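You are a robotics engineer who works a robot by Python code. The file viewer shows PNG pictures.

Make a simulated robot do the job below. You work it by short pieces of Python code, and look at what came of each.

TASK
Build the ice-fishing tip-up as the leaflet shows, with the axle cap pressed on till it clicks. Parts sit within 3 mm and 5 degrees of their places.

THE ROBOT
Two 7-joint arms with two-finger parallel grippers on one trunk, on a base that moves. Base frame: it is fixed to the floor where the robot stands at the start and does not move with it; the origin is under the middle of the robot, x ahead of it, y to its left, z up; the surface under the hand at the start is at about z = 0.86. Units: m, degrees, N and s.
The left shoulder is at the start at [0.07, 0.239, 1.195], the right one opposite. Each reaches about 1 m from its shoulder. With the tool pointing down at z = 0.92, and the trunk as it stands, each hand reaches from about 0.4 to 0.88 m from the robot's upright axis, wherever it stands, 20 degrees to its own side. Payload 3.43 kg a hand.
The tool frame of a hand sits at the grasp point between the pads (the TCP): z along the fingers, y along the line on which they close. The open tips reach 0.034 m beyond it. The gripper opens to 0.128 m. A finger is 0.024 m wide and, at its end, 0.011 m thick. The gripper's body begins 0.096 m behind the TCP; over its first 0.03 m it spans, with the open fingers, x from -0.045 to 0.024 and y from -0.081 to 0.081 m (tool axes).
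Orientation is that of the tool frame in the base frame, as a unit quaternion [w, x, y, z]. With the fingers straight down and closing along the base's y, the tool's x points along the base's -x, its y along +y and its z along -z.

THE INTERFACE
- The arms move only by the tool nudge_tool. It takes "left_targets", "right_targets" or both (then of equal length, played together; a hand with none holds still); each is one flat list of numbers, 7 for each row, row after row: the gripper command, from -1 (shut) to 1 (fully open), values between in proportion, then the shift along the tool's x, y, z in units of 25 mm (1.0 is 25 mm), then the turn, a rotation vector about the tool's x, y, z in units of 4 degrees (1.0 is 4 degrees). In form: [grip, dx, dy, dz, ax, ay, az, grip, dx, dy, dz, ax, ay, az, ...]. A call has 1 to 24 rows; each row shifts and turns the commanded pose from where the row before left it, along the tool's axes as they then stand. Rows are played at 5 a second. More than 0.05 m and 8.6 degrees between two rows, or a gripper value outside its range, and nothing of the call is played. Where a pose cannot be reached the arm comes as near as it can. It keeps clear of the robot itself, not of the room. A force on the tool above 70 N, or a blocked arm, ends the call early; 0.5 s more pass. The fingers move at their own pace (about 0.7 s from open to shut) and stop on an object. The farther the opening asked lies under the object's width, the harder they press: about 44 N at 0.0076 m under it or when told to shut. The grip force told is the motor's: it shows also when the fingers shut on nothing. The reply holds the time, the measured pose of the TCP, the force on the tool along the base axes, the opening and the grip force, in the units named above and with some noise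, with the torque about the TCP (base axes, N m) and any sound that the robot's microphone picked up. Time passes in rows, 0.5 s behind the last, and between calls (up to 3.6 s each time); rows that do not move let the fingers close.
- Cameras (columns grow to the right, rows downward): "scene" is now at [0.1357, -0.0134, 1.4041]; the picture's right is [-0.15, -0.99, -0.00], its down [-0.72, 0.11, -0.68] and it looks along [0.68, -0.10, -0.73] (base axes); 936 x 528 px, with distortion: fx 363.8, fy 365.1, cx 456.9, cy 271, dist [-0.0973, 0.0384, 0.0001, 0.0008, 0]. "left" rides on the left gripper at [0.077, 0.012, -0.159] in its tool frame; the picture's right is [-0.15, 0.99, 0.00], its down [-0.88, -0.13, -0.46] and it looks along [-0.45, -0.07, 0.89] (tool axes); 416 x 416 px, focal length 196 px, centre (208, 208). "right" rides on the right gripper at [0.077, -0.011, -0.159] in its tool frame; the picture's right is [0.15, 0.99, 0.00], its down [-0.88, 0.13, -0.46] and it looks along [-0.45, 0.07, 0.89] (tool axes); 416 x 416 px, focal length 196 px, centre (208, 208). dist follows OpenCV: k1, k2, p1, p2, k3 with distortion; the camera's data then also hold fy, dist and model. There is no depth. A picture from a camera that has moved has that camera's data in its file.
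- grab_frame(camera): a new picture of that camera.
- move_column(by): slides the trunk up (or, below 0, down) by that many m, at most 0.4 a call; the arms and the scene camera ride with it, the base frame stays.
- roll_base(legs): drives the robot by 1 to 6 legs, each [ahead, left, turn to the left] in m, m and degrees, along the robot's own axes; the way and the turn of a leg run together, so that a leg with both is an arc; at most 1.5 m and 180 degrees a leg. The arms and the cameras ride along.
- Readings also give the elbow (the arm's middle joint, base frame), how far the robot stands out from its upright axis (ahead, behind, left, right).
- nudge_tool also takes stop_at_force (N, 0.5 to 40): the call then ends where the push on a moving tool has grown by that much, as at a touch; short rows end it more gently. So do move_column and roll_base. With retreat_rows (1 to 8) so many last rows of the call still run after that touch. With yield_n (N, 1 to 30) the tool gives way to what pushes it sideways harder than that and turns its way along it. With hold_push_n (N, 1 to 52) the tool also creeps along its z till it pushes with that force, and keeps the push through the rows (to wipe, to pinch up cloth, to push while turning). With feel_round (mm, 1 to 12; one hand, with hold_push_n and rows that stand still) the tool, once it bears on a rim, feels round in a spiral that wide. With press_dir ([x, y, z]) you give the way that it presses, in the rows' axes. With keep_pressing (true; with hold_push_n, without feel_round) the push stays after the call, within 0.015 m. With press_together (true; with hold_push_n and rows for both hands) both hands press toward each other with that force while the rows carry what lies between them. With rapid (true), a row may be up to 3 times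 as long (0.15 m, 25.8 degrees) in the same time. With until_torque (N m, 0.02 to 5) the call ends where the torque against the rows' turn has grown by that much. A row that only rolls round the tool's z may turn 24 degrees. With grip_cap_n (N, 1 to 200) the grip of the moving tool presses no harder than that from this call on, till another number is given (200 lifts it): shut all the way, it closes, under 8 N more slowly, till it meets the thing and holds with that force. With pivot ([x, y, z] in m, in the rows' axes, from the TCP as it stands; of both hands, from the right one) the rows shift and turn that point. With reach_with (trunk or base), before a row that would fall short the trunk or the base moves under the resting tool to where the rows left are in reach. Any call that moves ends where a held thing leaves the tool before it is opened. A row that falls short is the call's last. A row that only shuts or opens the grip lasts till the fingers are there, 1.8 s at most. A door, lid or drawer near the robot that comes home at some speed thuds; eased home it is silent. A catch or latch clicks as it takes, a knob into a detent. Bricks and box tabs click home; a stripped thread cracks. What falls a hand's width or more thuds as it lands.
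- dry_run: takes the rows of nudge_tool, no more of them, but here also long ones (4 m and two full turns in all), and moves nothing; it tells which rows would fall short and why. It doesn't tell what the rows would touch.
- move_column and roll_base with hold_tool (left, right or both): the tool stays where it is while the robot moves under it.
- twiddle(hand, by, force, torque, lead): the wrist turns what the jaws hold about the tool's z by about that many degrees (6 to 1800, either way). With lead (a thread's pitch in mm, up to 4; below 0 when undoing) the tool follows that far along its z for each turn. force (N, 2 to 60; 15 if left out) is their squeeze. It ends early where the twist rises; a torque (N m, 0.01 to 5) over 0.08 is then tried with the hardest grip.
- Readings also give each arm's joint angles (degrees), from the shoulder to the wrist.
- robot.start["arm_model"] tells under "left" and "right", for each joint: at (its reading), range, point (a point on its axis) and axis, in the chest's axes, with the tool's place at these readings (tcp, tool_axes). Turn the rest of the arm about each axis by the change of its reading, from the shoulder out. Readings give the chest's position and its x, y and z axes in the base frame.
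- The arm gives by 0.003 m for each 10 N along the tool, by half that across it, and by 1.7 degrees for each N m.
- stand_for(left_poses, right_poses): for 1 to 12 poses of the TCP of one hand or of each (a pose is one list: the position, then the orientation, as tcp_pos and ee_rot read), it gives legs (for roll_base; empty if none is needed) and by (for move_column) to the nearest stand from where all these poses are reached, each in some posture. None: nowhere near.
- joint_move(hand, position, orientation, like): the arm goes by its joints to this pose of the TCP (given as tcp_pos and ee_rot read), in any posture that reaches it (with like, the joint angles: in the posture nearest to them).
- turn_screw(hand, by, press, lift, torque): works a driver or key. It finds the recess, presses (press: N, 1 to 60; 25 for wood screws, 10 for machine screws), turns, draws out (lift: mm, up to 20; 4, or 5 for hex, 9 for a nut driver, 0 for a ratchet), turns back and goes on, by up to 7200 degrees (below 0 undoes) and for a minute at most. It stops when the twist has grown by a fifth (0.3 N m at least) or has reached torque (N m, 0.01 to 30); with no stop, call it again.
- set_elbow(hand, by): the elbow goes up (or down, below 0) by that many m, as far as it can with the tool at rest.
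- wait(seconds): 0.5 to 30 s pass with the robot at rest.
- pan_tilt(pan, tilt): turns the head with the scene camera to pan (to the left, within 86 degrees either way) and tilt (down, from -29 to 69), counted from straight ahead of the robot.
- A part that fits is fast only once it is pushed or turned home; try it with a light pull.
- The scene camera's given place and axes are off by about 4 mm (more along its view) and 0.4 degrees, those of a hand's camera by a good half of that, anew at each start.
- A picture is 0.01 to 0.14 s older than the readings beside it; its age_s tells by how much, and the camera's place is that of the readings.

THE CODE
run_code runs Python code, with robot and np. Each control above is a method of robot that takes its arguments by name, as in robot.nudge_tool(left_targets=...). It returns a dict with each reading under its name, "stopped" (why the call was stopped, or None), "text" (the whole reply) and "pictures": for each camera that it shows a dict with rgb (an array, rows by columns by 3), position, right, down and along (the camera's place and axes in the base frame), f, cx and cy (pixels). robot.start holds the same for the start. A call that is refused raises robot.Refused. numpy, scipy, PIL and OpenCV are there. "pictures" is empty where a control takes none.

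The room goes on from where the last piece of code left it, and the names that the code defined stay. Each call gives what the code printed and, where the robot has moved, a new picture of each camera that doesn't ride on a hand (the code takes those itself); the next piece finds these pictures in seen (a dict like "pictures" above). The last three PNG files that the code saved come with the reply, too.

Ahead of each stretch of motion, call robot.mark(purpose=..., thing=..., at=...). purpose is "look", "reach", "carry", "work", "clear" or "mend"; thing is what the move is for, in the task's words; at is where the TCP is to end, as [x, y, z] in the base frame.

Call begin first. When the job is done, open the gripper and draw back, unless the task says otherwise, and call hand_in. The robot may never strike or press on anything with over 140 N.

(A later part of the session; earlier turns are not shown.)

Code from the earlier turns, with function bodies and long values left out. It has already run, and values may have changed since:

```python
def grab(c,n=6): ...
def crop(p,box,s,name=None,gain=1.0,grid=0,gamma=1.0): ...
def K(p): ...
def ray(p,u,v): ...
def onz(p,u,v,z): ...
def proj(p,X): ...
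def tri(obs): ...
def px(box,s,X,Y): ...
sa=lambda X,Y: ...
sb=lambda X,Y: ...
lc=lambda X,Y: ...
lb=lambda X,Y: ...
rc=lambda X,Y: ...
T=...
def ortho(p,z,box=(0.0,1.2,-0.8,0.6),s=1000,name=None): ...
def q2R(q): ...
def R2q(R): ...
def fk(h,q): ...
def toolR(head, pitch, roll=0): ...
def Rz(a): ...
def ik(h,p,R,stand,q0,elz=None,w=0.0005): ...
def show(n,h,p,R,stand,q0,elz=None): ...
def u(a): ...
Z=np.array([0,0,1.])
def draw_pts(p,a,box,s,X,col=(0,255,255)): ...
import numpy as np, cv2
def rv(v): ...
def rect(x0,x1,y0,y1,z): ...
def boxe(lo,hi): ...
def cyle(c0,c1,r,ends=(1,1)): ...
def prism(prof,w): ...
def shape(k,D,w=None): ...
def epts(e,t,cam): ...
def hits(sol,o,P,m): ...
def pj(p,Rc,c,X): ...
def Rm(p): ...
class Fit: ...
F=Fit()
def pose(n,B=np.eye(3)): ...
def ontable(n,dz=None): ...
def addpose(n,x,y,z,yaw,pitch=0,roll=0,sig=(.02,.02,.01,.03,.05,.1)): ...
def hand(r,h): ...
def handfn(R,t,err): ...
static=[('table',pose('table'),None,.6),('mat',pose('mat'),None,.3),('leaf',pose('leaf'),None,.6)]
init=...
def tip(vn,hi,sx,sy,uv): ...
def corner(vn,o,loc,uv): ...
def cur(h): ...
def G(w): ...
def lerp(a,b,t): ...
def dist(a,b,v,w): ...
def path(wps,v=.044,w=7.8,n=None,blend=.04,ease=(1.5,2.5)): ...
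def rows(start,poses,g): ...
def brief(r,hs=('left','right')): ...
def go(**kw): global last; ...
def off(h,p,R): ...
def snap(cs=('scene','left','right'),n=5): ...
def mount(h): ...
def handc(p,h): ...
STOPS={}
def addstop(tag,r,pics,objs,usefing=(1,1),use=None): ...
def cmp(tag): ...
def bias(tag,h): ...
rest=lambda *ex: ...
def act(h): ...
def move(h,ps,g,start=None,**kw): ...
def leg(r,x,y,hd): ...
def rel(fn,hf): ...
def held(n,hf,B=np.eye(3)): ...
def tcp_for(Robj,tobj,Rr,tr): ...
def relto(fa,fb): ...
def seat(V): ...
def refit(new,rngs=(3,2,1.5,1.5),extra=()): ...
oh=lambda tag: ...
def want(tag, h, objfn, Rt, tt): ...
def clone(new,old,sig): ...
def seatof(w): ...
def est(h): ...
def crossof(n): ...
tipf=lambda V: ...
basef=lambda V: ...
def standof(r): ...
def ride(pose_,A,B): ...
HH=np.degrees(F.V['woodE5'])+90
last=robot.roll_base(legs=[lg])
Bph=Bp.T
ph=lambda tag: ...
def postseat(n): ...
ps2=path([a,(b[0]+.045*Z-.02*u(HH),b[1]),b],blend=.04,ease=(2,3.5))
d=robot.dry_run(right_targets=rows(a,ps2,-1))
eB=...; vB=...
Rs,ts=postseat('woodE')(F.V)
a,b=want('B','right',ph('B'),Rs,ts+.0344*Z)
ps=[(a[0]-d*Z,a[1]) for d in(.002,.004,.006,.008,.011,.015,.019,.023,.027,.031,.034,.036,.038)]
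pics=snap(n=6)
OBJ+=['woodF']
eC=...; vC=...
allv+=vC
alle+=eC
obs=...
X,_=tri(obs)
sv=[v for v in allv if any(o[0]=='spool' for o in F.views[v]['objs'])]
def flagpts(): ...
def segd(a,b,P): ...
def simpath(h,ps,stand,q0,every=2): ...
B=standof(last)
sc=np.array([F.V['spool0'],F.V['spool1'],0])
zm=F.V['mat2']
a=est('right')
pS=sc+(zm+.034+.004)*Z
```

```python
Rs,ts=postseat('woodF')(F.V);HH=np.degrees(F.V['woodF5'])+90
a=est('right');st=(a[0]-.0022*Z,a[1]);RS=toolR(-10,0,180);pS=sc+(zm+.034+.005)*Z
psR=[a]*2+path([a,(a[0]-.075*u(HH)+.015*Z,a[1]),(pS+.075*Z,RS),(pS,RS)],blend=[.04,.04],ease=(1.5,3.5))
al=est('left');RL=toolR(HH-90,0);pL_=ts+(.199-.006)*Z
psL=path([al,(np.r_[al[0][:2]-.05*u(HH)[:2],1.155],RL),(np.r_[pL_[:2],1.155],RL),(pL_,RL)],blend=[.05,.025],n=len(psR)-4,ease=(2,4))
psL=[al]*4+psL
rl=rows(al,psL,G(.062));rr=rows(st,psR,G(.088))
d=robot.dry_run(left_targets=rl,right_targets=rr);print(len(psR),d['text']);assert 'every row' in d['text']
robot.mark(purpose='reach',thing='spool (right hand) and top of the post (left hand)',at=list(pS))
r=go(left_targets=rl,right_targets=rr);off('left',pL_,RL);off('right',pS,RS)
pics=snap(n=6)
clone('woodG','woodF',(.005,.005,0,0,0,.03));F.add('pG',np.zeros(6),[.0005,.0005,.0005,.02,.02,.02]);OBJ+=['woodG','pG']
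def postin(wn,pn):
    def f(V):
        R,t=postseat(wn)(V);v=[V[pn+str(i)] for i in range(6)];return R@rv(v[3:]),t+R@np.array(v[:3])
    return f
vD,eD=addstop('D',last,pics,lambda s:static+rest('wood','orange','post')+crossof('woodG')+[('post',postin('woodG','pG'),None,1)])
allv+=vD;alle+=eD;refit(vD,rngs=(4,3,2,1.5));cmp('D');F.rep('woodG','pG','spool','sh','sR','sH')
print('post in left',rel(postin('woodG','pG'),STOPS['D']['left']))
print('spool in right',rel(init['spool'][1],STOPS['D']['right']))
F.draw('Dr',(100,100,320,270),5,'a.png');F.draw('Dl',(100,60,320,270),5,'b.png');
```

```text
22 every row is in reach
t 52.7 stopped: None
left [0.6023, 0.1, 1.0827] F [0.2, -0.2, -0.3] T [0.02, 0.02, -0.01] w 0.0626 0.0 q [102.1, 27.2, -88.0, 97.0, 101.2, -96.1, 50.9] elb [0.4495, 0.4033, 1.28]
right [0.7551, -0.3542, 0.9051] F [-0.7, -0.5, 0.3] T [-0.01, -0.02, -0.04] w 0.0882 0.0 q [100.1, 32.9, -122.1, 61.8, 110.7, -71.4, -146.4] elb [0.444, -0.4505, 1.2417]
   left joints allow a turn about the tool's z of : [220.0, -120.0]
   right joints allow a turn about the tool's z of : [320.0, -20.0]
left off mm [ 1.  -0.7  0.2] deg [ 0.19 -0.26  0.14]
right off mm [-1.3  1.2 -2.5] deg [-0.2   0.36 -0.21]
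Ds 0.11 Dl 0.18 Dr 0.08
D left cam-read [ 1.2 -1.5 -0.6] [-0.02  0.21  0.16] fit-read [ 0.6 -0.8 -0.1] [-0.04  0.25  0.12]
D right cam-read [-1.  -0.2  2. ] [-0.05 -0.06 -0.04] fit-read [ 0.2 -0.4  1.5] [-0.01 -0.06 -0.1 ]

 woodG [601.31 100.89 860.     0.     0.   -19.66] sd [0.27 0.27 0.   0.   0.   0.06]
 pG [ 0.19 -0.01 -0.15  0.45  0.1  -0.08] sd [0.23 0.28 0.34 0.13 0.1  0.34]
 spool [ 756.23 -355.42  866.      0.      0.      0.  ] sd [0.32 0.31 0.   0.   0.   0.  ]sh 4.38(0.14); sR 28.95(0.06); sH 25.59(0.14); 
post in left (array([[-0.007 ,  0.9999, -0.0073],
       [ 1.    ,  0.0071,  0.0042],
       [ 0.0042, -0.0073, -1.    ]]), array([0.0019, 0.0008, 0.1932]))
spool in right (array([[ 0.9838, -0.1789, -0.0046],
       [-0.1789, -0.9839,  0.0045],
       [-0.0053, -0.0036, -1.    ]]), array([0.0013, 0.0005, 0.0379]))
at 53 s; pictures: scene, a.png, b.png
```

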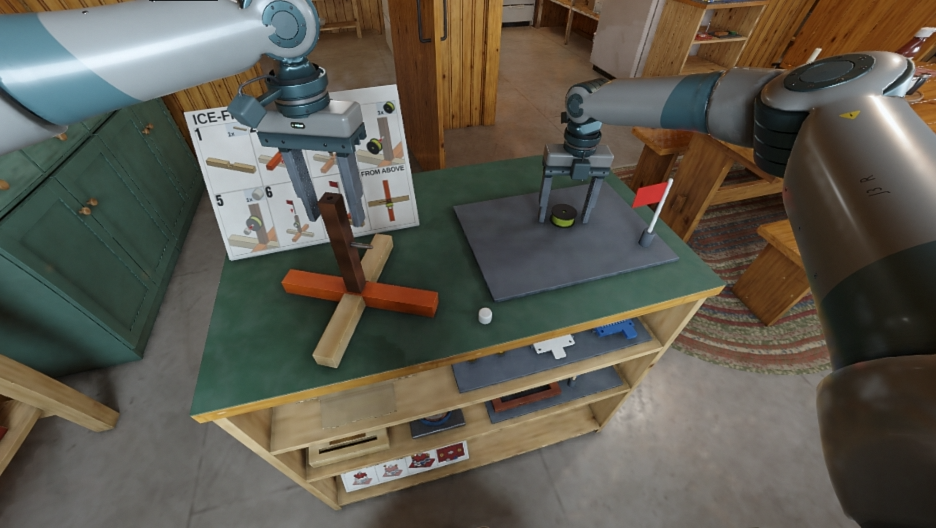

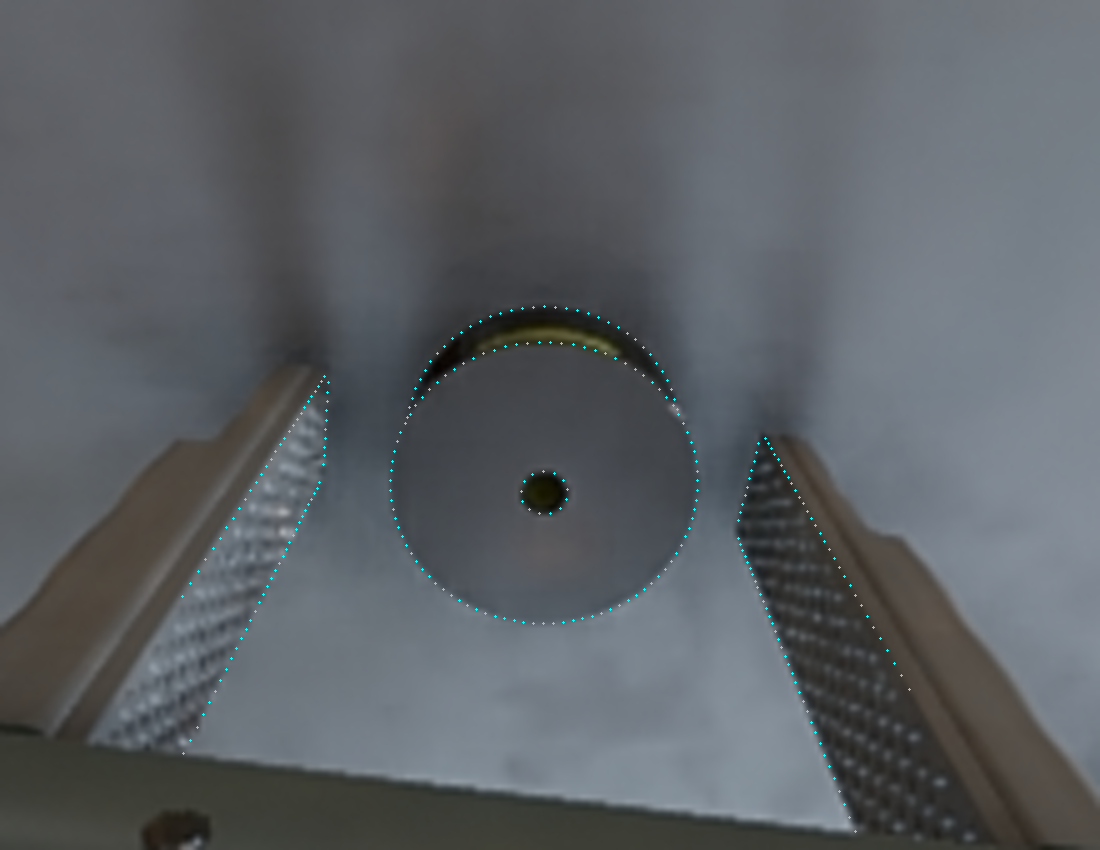

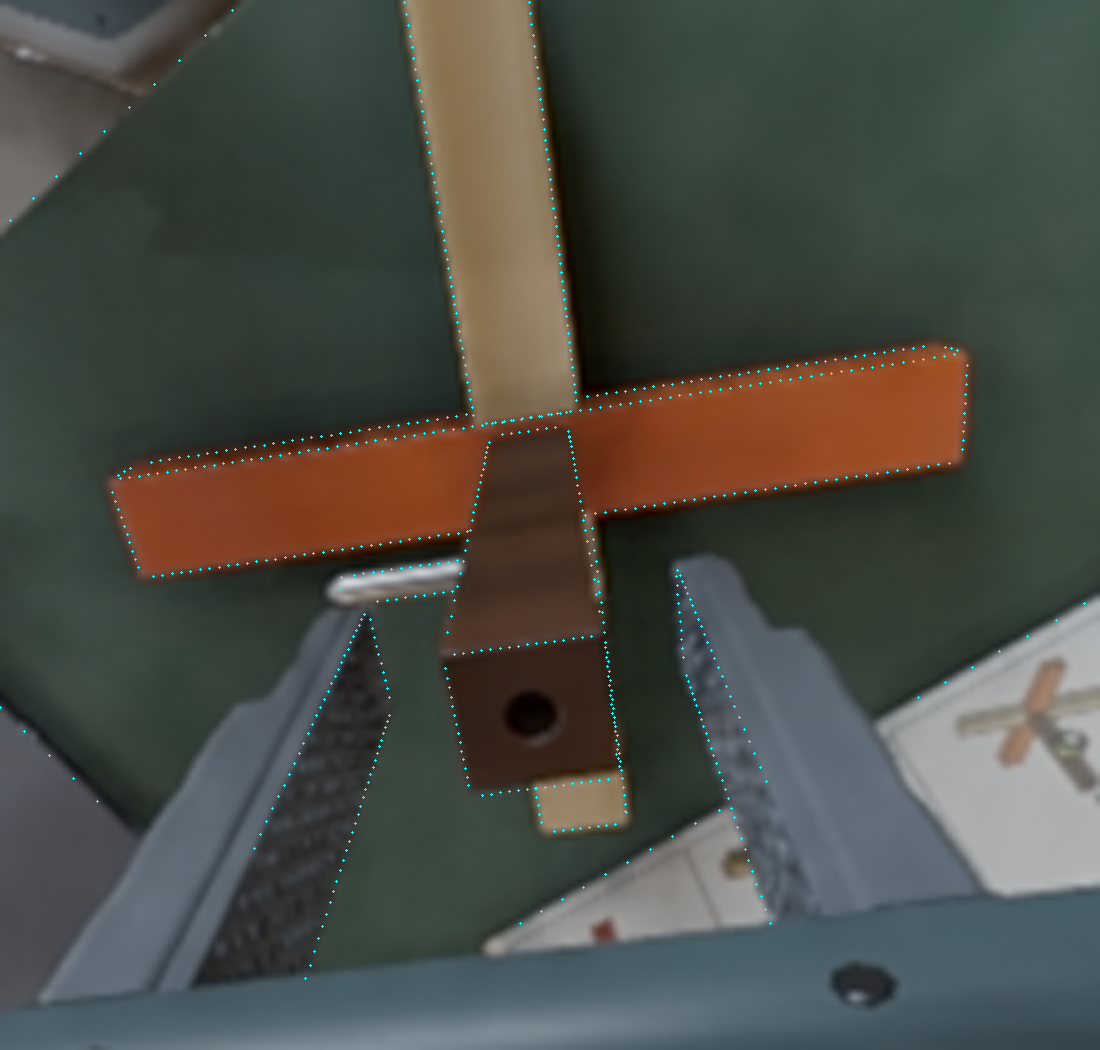

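```python
rl=[G(.05),0,.0012/.025,0,0,0,0, G(.04),0,0,0,0,0,0, G(.04),0,0,0,0,0,0, -1,0,0,0,0,0,0]
rr=[G(.075),.001/.025,.0004/.025,.002/.025,0,0,0, G(.068),0,0,.001/.025,0,0,0, G(.068),0,0,0,0,0,0, -1,0,0,0,0,0,0]
r=go(left_targets=rl,right_targets=rr)
robot.mark(purpose='work',thing='post (hold it down)',at=list(pL_))
r=go(left_targets=[-1,0,0,0,0,0,0]*3,hold_push_n=16,keep_pressing=True);print(r['text'][:0])
pics=snap(n=6)
clone('woodH','woodG',(.005,.005,0,0,0,.03));F.add('pH',np.zeros(6),[.0005,.0005,.0005,.02,.02,.02]);OBJ+=['woodH','pH','sph']
Bs=np.diag([1,-1,-1.]);F.add('sph',[0,0,.035,0,0,0],[.003,.0003,.002,.005,.005,0])
asm=lambda w,p:crossof(w)+[('post',postin(w,p),None,1)]
sph=lambda tag:held('sph',STOPS[tag]['right'],Bs)
vE,eE=addstop('E',last,pics,lambda s:static+rest('wood','orange','post','spool')+asm('woodH','pH')+[('spool',held('sph',s['right'],Bs),None,1)])
allv+=vE;alle+=eE;refit(vE,rngs=(3,2,1.5));cmp('E');F.rep('woodH','pH','sph')
F.draw('Er',(100,100,320,270),5,'a.png');F.draw('El',(100,60,320,270),5,'b.png');
```

```text
t 54.1 stopped: None
left [0.6022, 0.1001, 1.0822] F [0.6, -1.0, 0.3] T [-0.02, -0.07, -0.04] w 0.0281 43.8 q [102.1, 27.3, -88.0, 97.1, 101.2, -96.1, 50.7] elb [0.45, 0.4056, 1.2785]
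right [0.7561, -0.3569, 0.9034] F [0.5, 0.9, 0.8] T [0.01, -0.01, -0.03] w 0.0555 44.0 q [99.5, 32.8, -121.8, 60.9, 110.8, -71.5, -147.0] elb [0.4439, -0.4525, 1.2378]
   left_mean force : [0.48, -0.14, 0.66]
   right_mean force : [0.01, 0.22, 1.0]
   left joints allow a turn about the tool's z of : [220.0, -120.0]
   right joints allow a turn about the tool's z of : [320.0, -20.0]
t 54.9 stopped: None
left [0.6022, 0.0997, 1.0821] F [-1.1, 0.9, 19.0] T [0.1, 0.17, -0.01] w 0.0281 43.5 q [101.9, 27.2, -88.0, 96.7, 101.1, -96.2, 50.5] elb [0.4519, 0.4009, 1.2781]
   left_mean force : [0.29, 0.39, 11.83]
   left_still pressing with : 16
   right_mean force : [0.15, -0.16, -0.04]
   left joints allow a turn about the tool's z of : [220.0, -120.0]

Es 0.11 El 0.19 Er 0.09
E left cam-read [ 1.3 -1.   0.7] [-0.01  0.21  0.09] fit-read [0.6 0.3 0.9] [0.03 0.25 0.08]
E right cam-read [0.6 1.1 1.9] [0.17 0.01 0.02] fit-read [0.9 0.5 2. ] [ 0.15  0.   -0.04]

 woodH [601.34 100.84 860.     0.     0.   -19.66] sd [0.27 0.26 0.   0.   0.   0.06]
 pH [ 0.4  -0.07 -0.06  0.34 -0.13 -0.04] sd [0.23 0.29 0.36 0.13 0.12 0.35]
 sph [-0.66 -0.06 35.54  0.   -0.01  0.  ] sd [0.21 0.14 0.51 0.26 0.25 0.  ]
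at 55 s; pictures: scene, a.png, b.png
```

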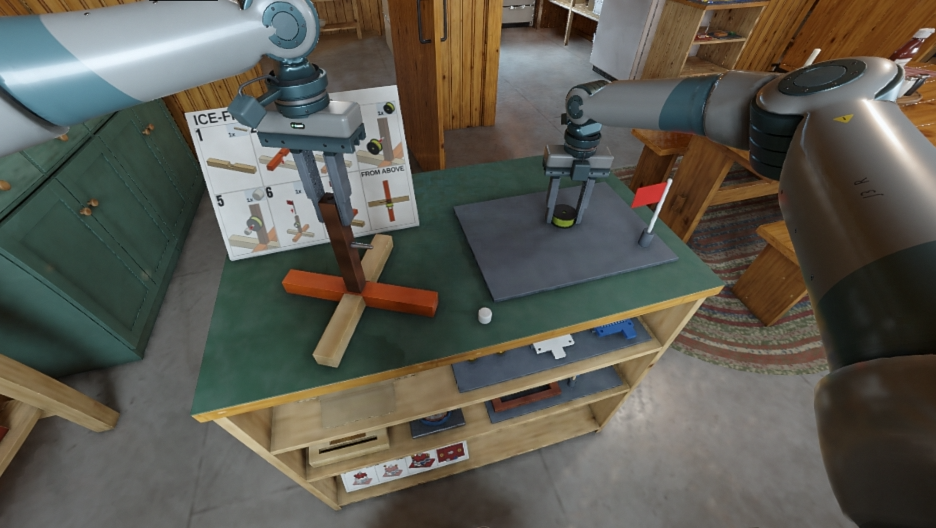

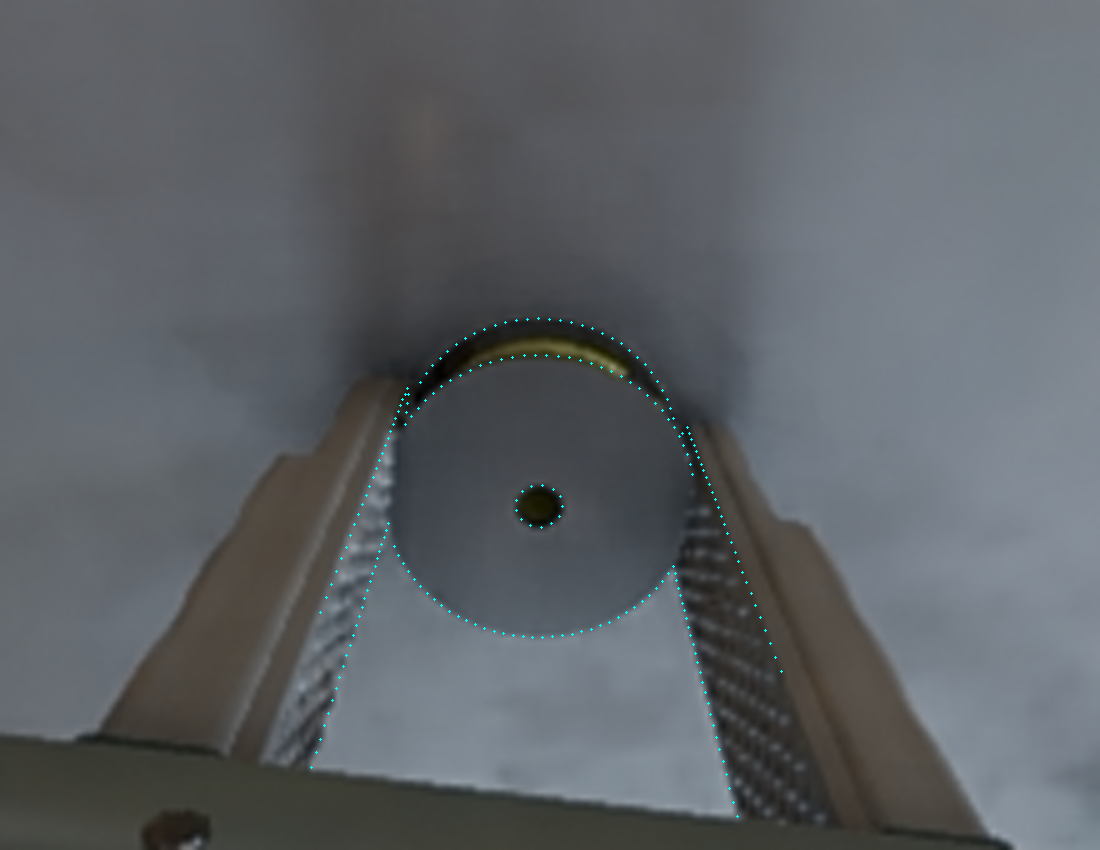

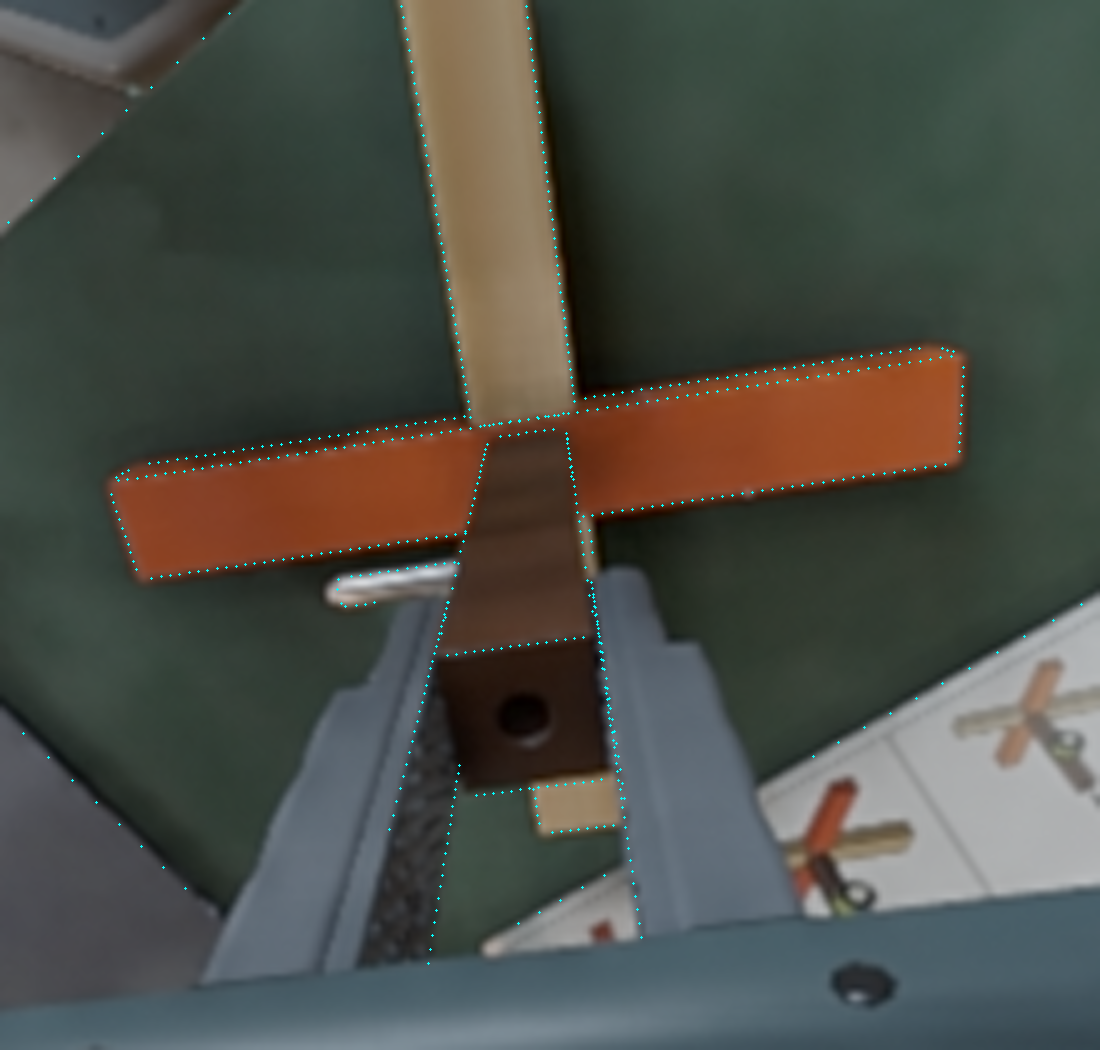

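```python
def axle(w,p):
    # frame at axle root, z pointing out along the axle, x up
    def f(V):
        R,t=postin(w,p)(V);return R@np.array([[0,0,-1],[0,1,0],[1,0,0.]]),t+R@np.array([-V['pX']/2,0,V['aZ']])
    return f
Ra,ta=axle('woodH','pH')(F.V);print(Ra,ta,np.linalg.det(Ra))
a,b=want('E','right',sph('E'),Ra,ta+.047*Ra[:,2]);print(b,toolR(HH,90,180))
ps=path([a,(a[0]+.07*Z,a[1]),(b[0]+.06*Ra[:,2],b[1]),b],blend=[.04,.04],ease=(1.5,3.5))
simpath('right',ps,B,last['right_joint angles'],3)
d=robot.dry_run(right_targets=rows(a,ps,-1));print(len(ps),d['text']);assert 'every row' in d['text']
robot.mark(purpose='carry',thing='spool',at=list(b[0]-.046*Ra[:,2]))
r=move('right',ps+[ps[-1]],-1,start=a);print(r['left_ft_force'])
pics=snap(n=6)
F.add('pI',F.vec('pH'),[.0003,.0003,.0003,.005,.005,.005]);F.add('sp2',F.vec('sph'),[.0007,.0002,.0007,.005,.03,0]);OBJ+=['pI','sp2']
sp2=lambda tag:held('sp2',STOPS[tag]['right'],Bs)
vF,eF=addstop('F',last,pics,lambda s:static+rest('wood','orange','post','spool')+asm('woodH','pI')+[('spool',held('sp2',s['right'],Bs),None,1)])
allv+=vF;alle+=eF;refit(vF,rngs=(4,3,2,1.5));cmp('F');F.rep('pI','sp2','aZ','aL','aR')
print('spool vs axle',relto(sp2('F'),axle('woodH','pI')))
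F.draw('Fr',(100,60,320,270),5,'a.png');F.draw('Fl',(100,120,240,230),8,'b.png');F.draw('Fs',(320,200,440,300),10,'c.png');
```

```text
[[ 0.0049 -0.9414 -0.3371]
 [-0.0041  0.3371 -0.9415]
 [ 1.      0.006  -0.0022]] [0.5975 0.088  1.    ] 1.0000000000000002
(array([0.5697, 0.0102, 1.0005]), array([[ 0.0048,  0.9414,  0.3372],
       [-0.0043, -0.3372,  0.9414],
       [ 1.    , -0.006 ,  0.0025]])) [[-0.      0.9421  0.3353]
 [ 0.     -0.3353  0.9421]
 [ 1.      0.     -0.    ]]
0 [ 100   33 -122   61  111  -73 -147] err 0.000 0.0 elb [ 0.45 -0.45  1.24] wr [ 0.76 -0.36  1.15] tcp [ 0.76 -0.36  0.92] flag d 0.160 0.134
3 [ 108   42 -119   84  106  -62 -143] err 0.000 0.0 elb [ 0.4  -0.51  1.28] wr [ 0.68 -0.34  1.21] tcp [ 0.73 -0.31  0.98] flag d 0.199 0.129
6 [ 107   51 -117  104   92  -44 -138] err 0.000 0.0 elb [ 0.36 -0.56  1.27] wr [ 0.59 -0.33  1.18] tcp [ 0.69 -0.25  0.98] flag d 0.189 0.147
9 [ 100   57 -113  117   70  -27 -132] err 0.000 0.0 elb [ 0.33 -0.59  1.23] wr [ 0.53 -0.33  1.14] tcp [ 0.65 -0.19  0.99] flag d 0.193 0.179
12 [  81   60  -98  123   43  -15 -127] err 0.000 0.0 elb [ 0.32 -0.6   1.15] wr [ 0.48 -0.31  1.08] tcp [ 0.61 -0.13  0.99] flag d 0.206 0.206
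15 [  60   56  -81  123   26   -2 -134] err 0.000 0.0 elb [ 0.31 -0.58  1.06] wr [ 0.47 -0.28  1.02] tcp [ 0.57 -0.07  1.  ] flag d 0.224 0.228
18 [  55   45  -77  118   22    0 -139] err 0.000 0.0 elb [ 0.35 -0.52  1.01] wr [ 0.49 -0.22  1.  ] tcp [0.57 0.   1.  ] flag d 0.232 0.266
19 [  55   44  -77  117   22    0 -139] err 0.000 0.0 elb [ 0.35 -0.52  1.01] wr [ 0.49 -0.21  1.  ] tcp [0.57 0.01 1.  ] flag d 0.232 0.269
20 every row is in reach
t 60.0 stopped: None
right [0.568, 0.0112, 0.9967] F [1.3, -0.2, -1.2] T [-0.03, -0.01, 0.0] w 0.0557 43.5 q [55.2, 44.0, -77.7, 116.5, 12.6, 0.4, -129.9] elb [0.3462, -0.5204, 1.0166]
   left_still pressing with : 16
   right joints allow a turn about the tool's z of : [360.0, -220.0]
right at [0.5686 0.0106 0.997 ] off mm [-1.1  0.4 -3.5] deg [-0.25  0.13  0.19]
[0.1, 0.9, 14.7]
Fs 0.11 Fl 0.17 Fr 0.17
F left cam-read [ 0.7 -0.2 -0.6] [-0.03  0.07  0.04] fit-read [0.2 0.4 0.4] [-0.01  0.08  0.13]
F right cam-read [ 0.6 -0.6  0.3] [ 0.05  0.04 -0.04] fit-read [ 1.  -1.7 -0.5] [ 0.06  0.09 -0.05]

 pI [ 0.48 -0.06 -0.03  0.2  -0.1   0.12] sd [0.19 0.2  0.24 0.09 0.1  0.21]
 sp2 [-0.56 -0.1  35.5  -0.05 -0.78  0.  ] sd [0.21 0.13 0.38 0.26 0.4  0.  ]aZ 110.72(0.26); aL 35.53(0.28); aR 3.63(0.07); 
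spool vs axle (array([-4.7451,  0.4602, 48.1476]), array([-0.0299,  1.0222, -0.221 ]))
at 60 s; pictures: scene, a.png, b.png, c.png
```

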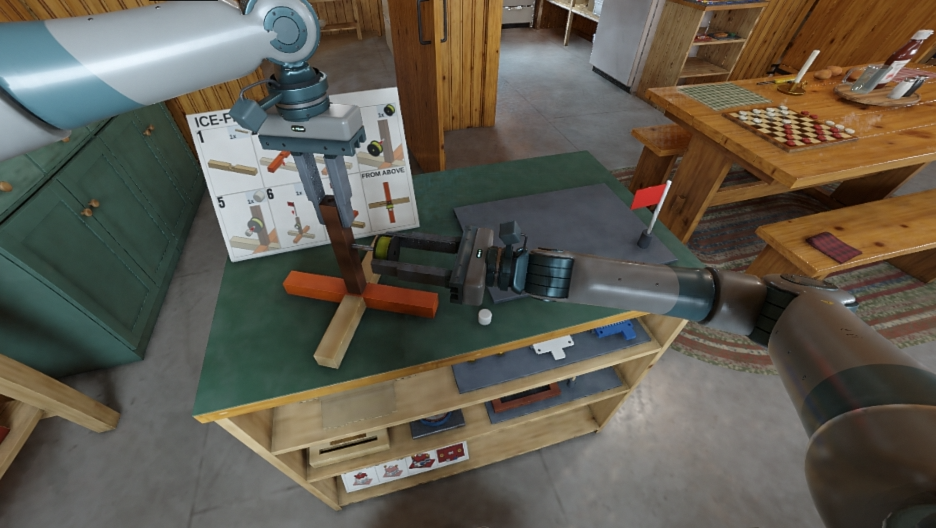

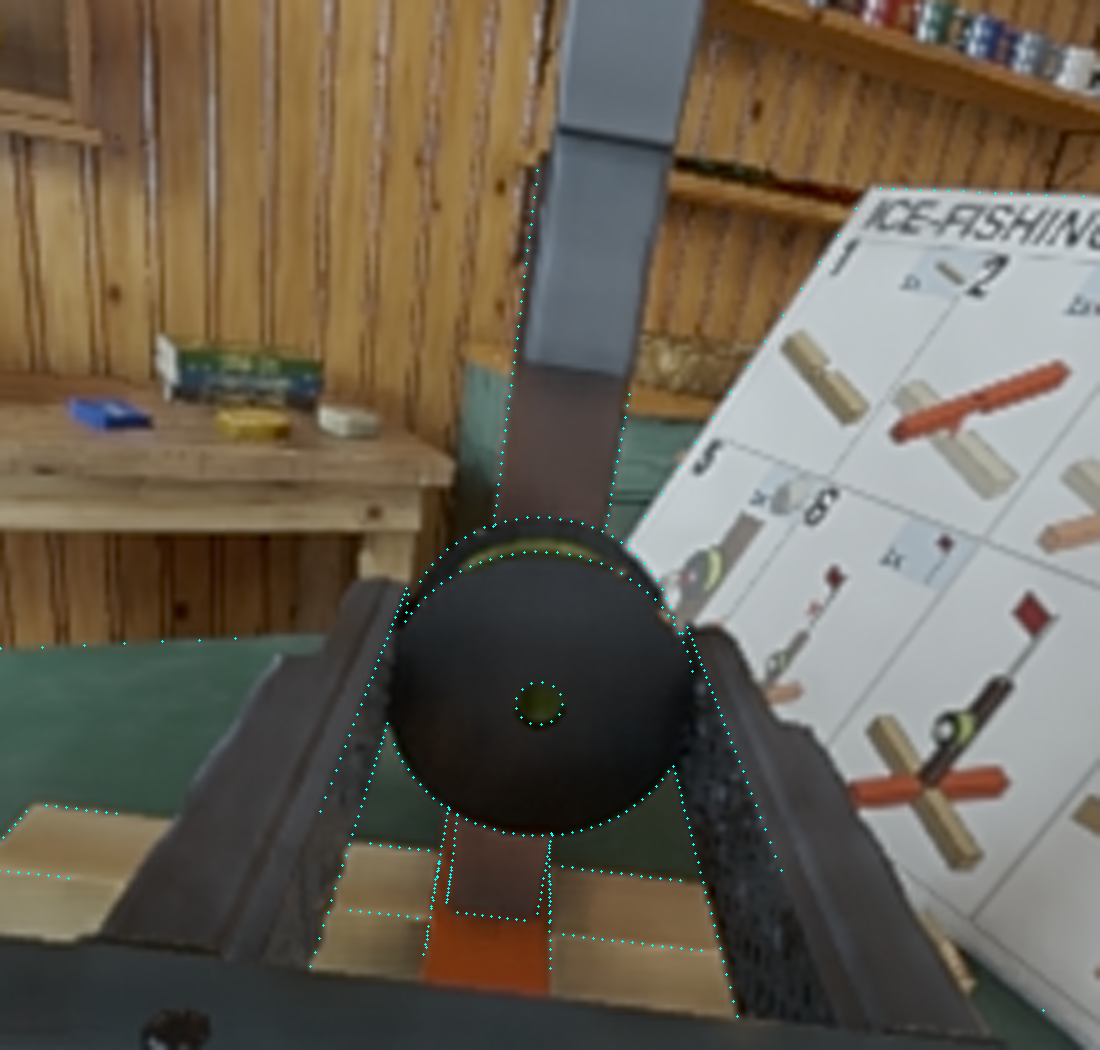

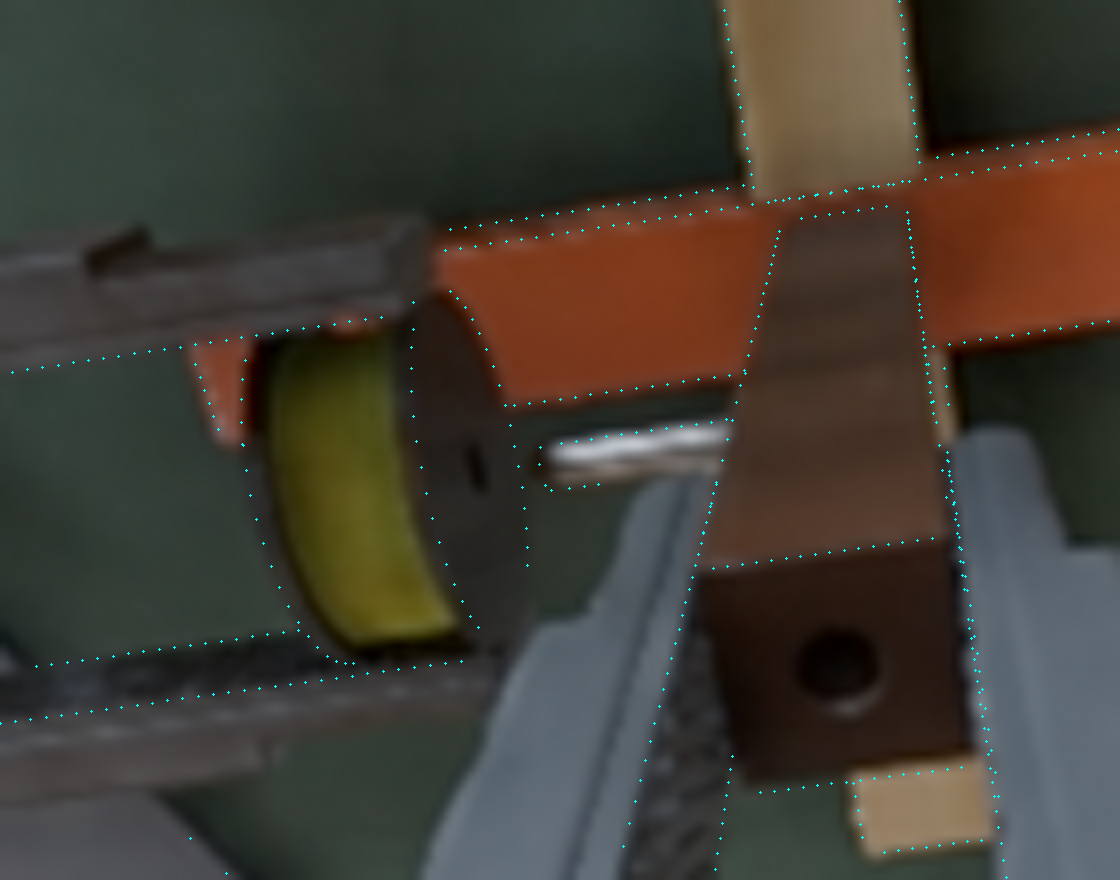

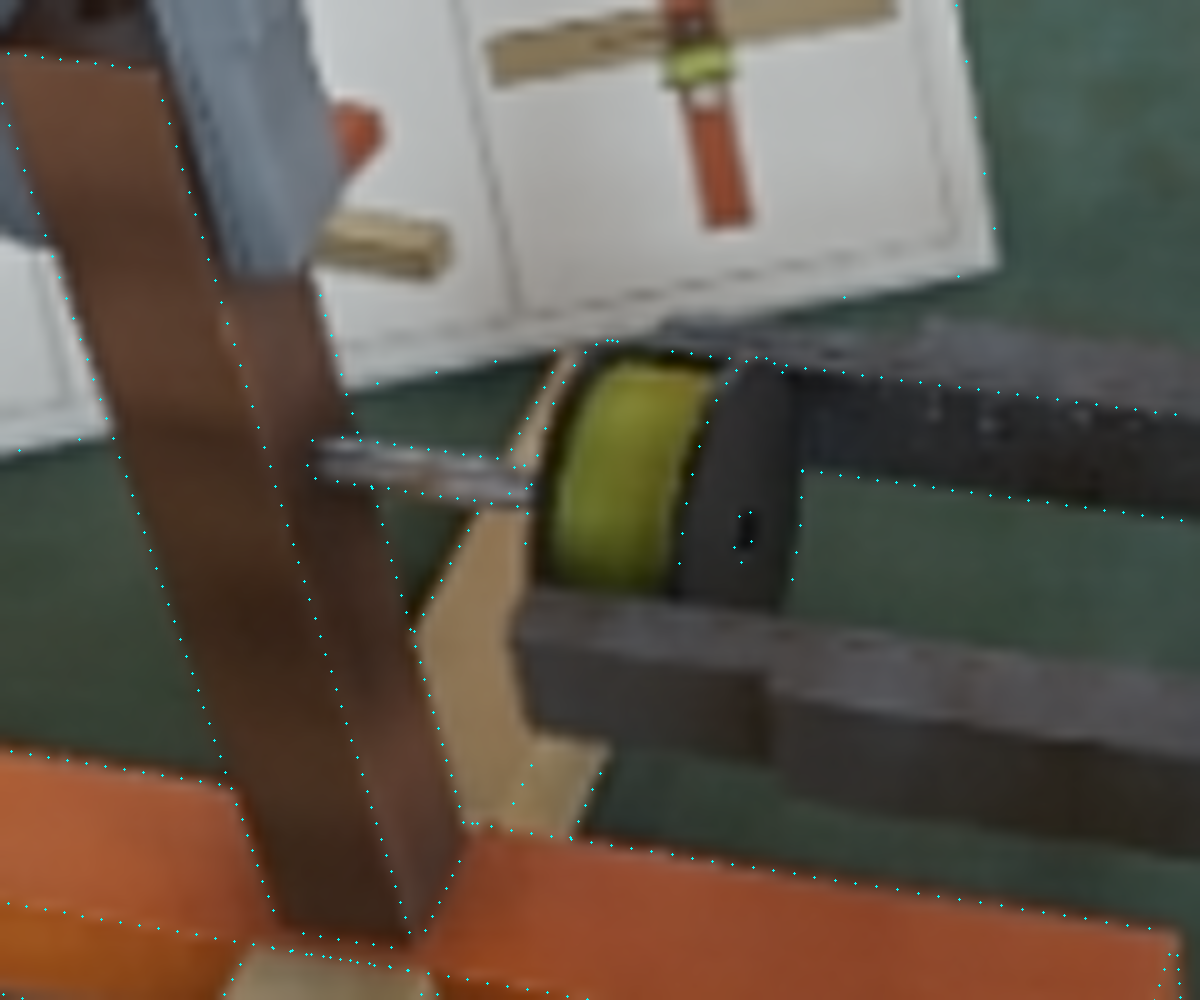

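```python
F.add('aZ',.110,.0002);F.add('aR',.004,.0001);refit([],rngs=(1.5,))
print('spool vs axle',relto(sp2('F'),axle('woodH','pI')))
Ra,ta=axle('woodH','pI')(F.V)
a,b=want('F','right',sp2('F'),Ra,ta+.042*Ra[:,2]);b=lerp((b[0],a[1]),b,.5)
r=move('right',[lerp(a,b,.6),b,b],-1,start=a)
pics=snap(n=6)
vG,eG=addstop('G',last,pics,lambda s:static+rest('wood','orange','post','spool')+asm('woodH','pI')+[('spool',held('sp2',s['right'],Bs),None,1)])
allv+=vG;alle+=eG;refit(vG,rngs=(3,2,1.5));cmp('G');F.rep('pI','sp2','aZ','aL','aR')
print('spool vs axle',relto(sp2('G'),axle('woodH','pI')))
F.draw('Gl',(120,140,220,210),12,'b.png');F.draw('Gs',(335,220,415,275),14,'c.png');
```

```text
spool vs axle (array([-4.2804,  0.542 , 48.1488]), array([-0.0894,  1.003 , -0.2154]))
t 60.7 stopped: None
right [0.571, 0.0164, 1.0005] F [0.6, 0.9, -0.7] T [-0.01, -0.01, -0.01] w 0.0557 43.8 q [55.1, 43.2, -77.1, 116.1, 12.3, 0.3, -130.0] elb [0.3505, -0.5143, 1.015]
   left_still pressing with : 16
   right joints allow a turn about the tool's z of : [360.0, -220.0]
right at [0.5713 0.0139 0.9996] off mm [-0.4 -1.3 -0.3] deg [-0.06 -0.32 -0.02]
Gs 0.11 Gl 0.17 Gr 0.17
G left cam-read [ 0.7 -0.2 -0.6] [-0.03  0.08  0.04] fit-read [0.2 0.4 0.5] [-0.02  0.09  0.13]
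G right cam-read [ 0.3 -2.5 -0.9] [-0.   -0.01 -0.09] fit-read [ 0.4 -2.3 -1.2] [ 0.05  0.03 -0.12]

 pI [ 0.51 -0.17  0.04  0.18 -0.09  0.29] sd [0.15 0.17 0.2  0.07 0.08 0.18]
 sp2 [-0.57 -0.11 35.48 -0.05 -0.79  0.  ] sd [0.16 0.11 0.33 0.24 0.29 0.  ]aZ 110.18(0.16); aL 35.39(0.27); aR 3.83(0.05); 
spool vs axle (array([-0.8738,  0.0231, 43.0088]), array([-0.2226,  0.4347,  0.1268]))
at 61 s; pictures: scene, b.png, c.png
```

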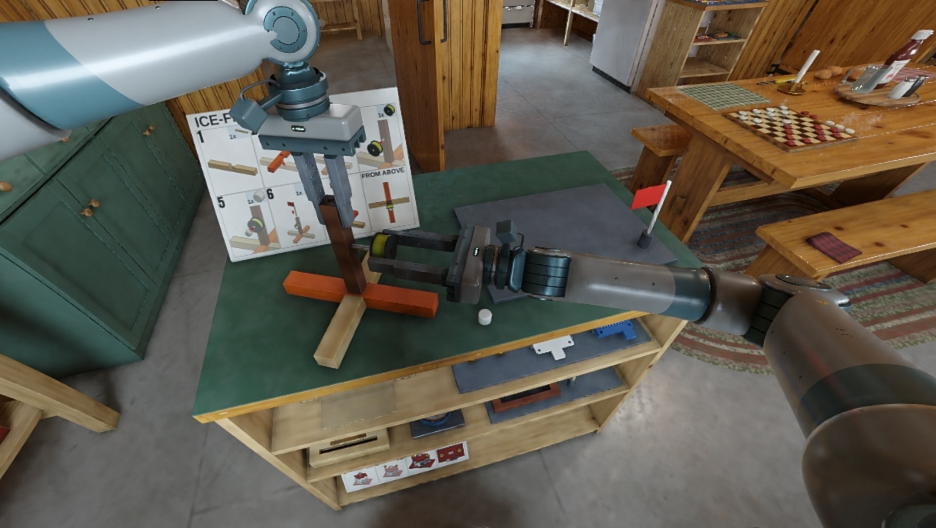

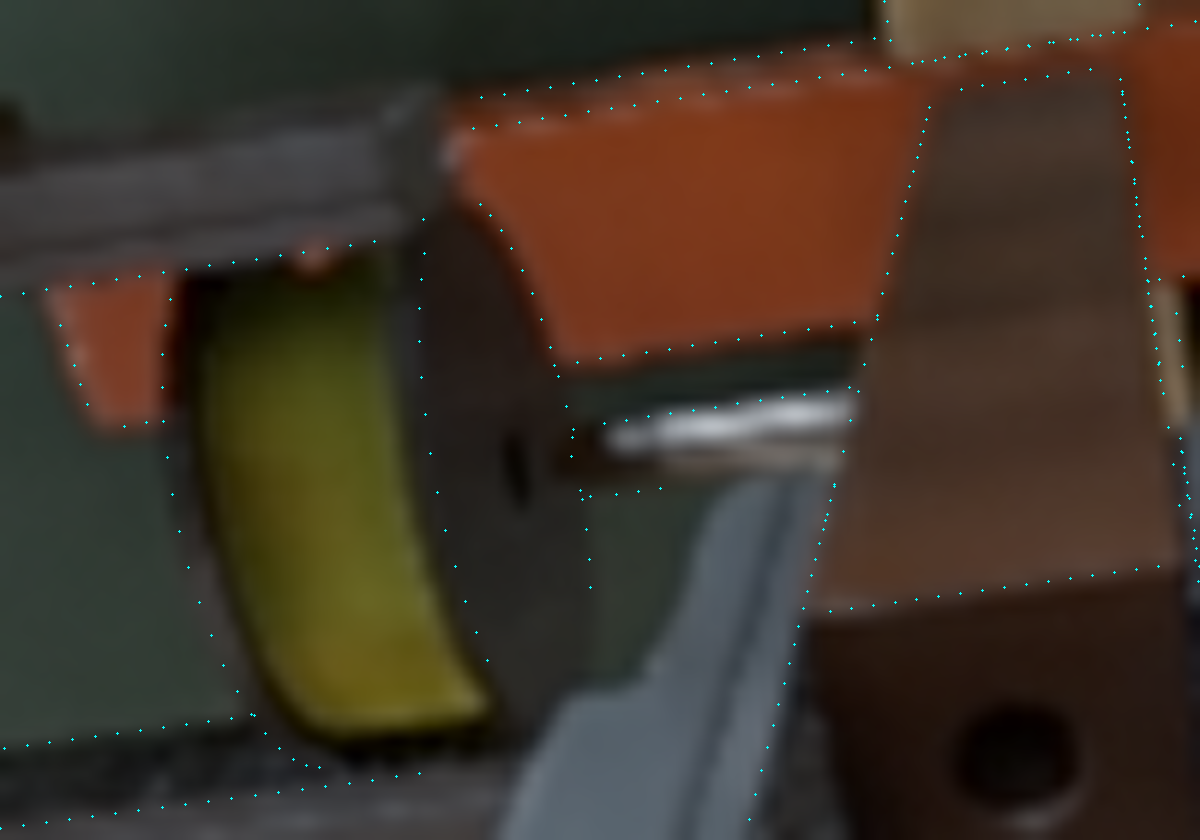

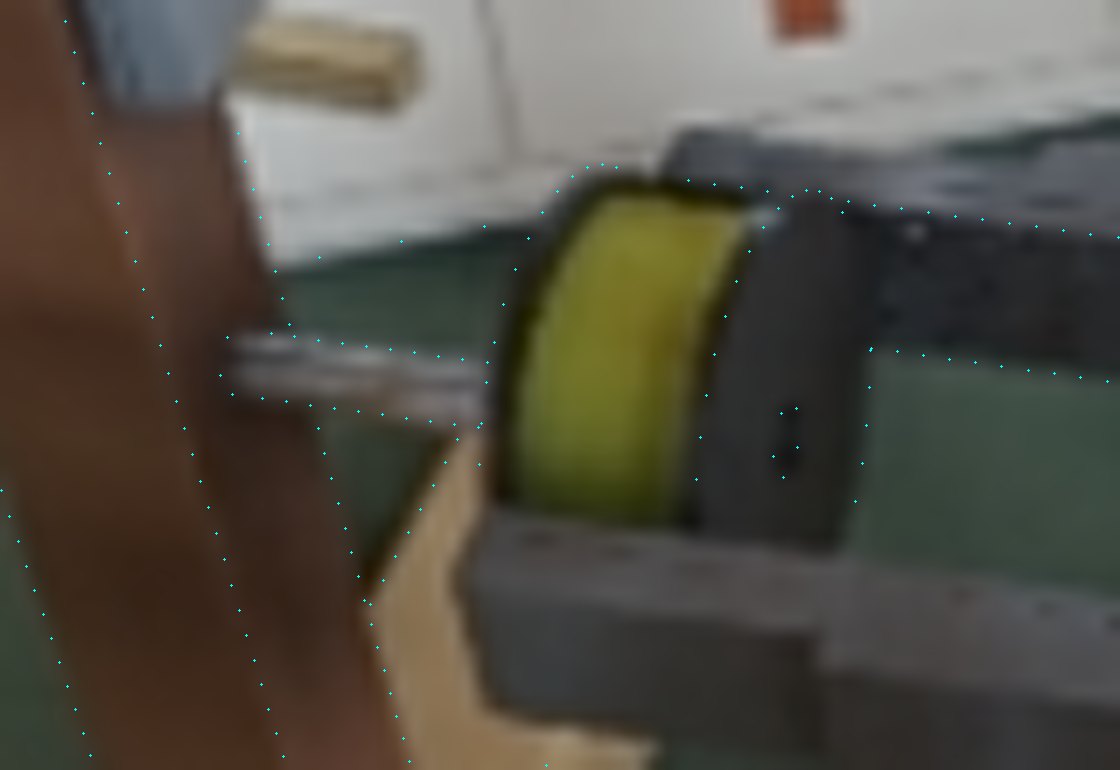

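```python
Ra,ta=axle('woodH','pI')(F.V);ax=Ra[:,2]
a,b=want('G','right',sp2('G'),Ra,ta+.042*ax);b=(b[0],a[1])
ps=[b]+[(b[0]-d*ax,b[1]) for d in(.002,.004,.006,.008,.011,.015,.02,.025,.03,.034,.038,.040,.042,.044,.046)]
r=move('right',ps,-1,start=a,stop_at_force=6);print(r['left_ft_force'])
pics=snap(n=6)
F.add('pJ',F.vec('pI'),[.0003,.0003,.0003,.005,.005,.005]);OBJ+=['pJ']
vH,eH=addstop('H',last,pics,lambda s:static+rest('wood','orange','post','spool')+asm('woodH','pJ')+[('spool',held('sp2',s['right'],Bs),None,1)])
allv+=vH;alle+=eH;refit(vH,rngs=(3,2,1.5));cmp('H');F.rep('pJ','sp2')
print('spool vs axle',relto(sp2('H'),axle('woodH','pJ')))
F.draw('Hr',(150,140,270,250),8,'a.png');F.draw('Hl',(120,140,220,210),12,'b.png');F.draw('Hs',(325,215,405,275),14,'c.png');
```

```text
t 64.2 stopped: stopped in row 15 (right hand): the force on the tool changed by as much as was asked; the commanded pose now lies on the row's line, as far along as the tool got
right [0.5845, 0.0542, 1.0007] F [0.7, 0.8, -1.8] T [-0.08, 0.04, 0.01] w 0.0557 44.1 q [56.3, 37.6, -77.6, 113.0, 11.2, -2.4, -129.2] elb [0.3738, -0.4804, 1.0044]
   left_still pressing with : 16
   right joints allow a turn about the tool's z of : [360.0, -140.0]
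   stopped in row 15 (right hand) : the force on the tool changed by as much as was asked; the commanded pose now lies on the row's line, as far along as the tool got
right at [0.5854 0.0538 1.0011] off mm [-1.7 -4.6  1.2] deg [-0.09 -0.01  0.02]
[-1.7, 0.0, 15.7]
Hs 0.11 Hl 0.16 Hr 0.16
H left cam-read [ 0.7 -0.2 -0.5] [-0.08  0.08  0.07] fit-read [0.4 0.2 0.4] [-0.05  0.11  0.16]
H right cam-read [ 0.9 -0.4  0.4] [0.07 0.   0.02] fit-read [ 0.8 -0.5 -0.4] [ 0.06  0.01 -0.03]

 pJ [ 0.57 -0.    0.01  0.22 -0.1   0.36] sd [0.2  0.2  0.24 0.08 0.1  0.21]
 sp2 [-0.56 -0.1  35.42 -0.07 -0.81  0.  ] sd [0.14 0.1  0.31 0.23 0.25 0.  ]
spool vs axle (array([-0.0437, -0.0788,  1.1959]), array([-0.3418,  0.5618,  0.1975]))
at 64 s; pictures: scene, a.png, b.png, c.png
```

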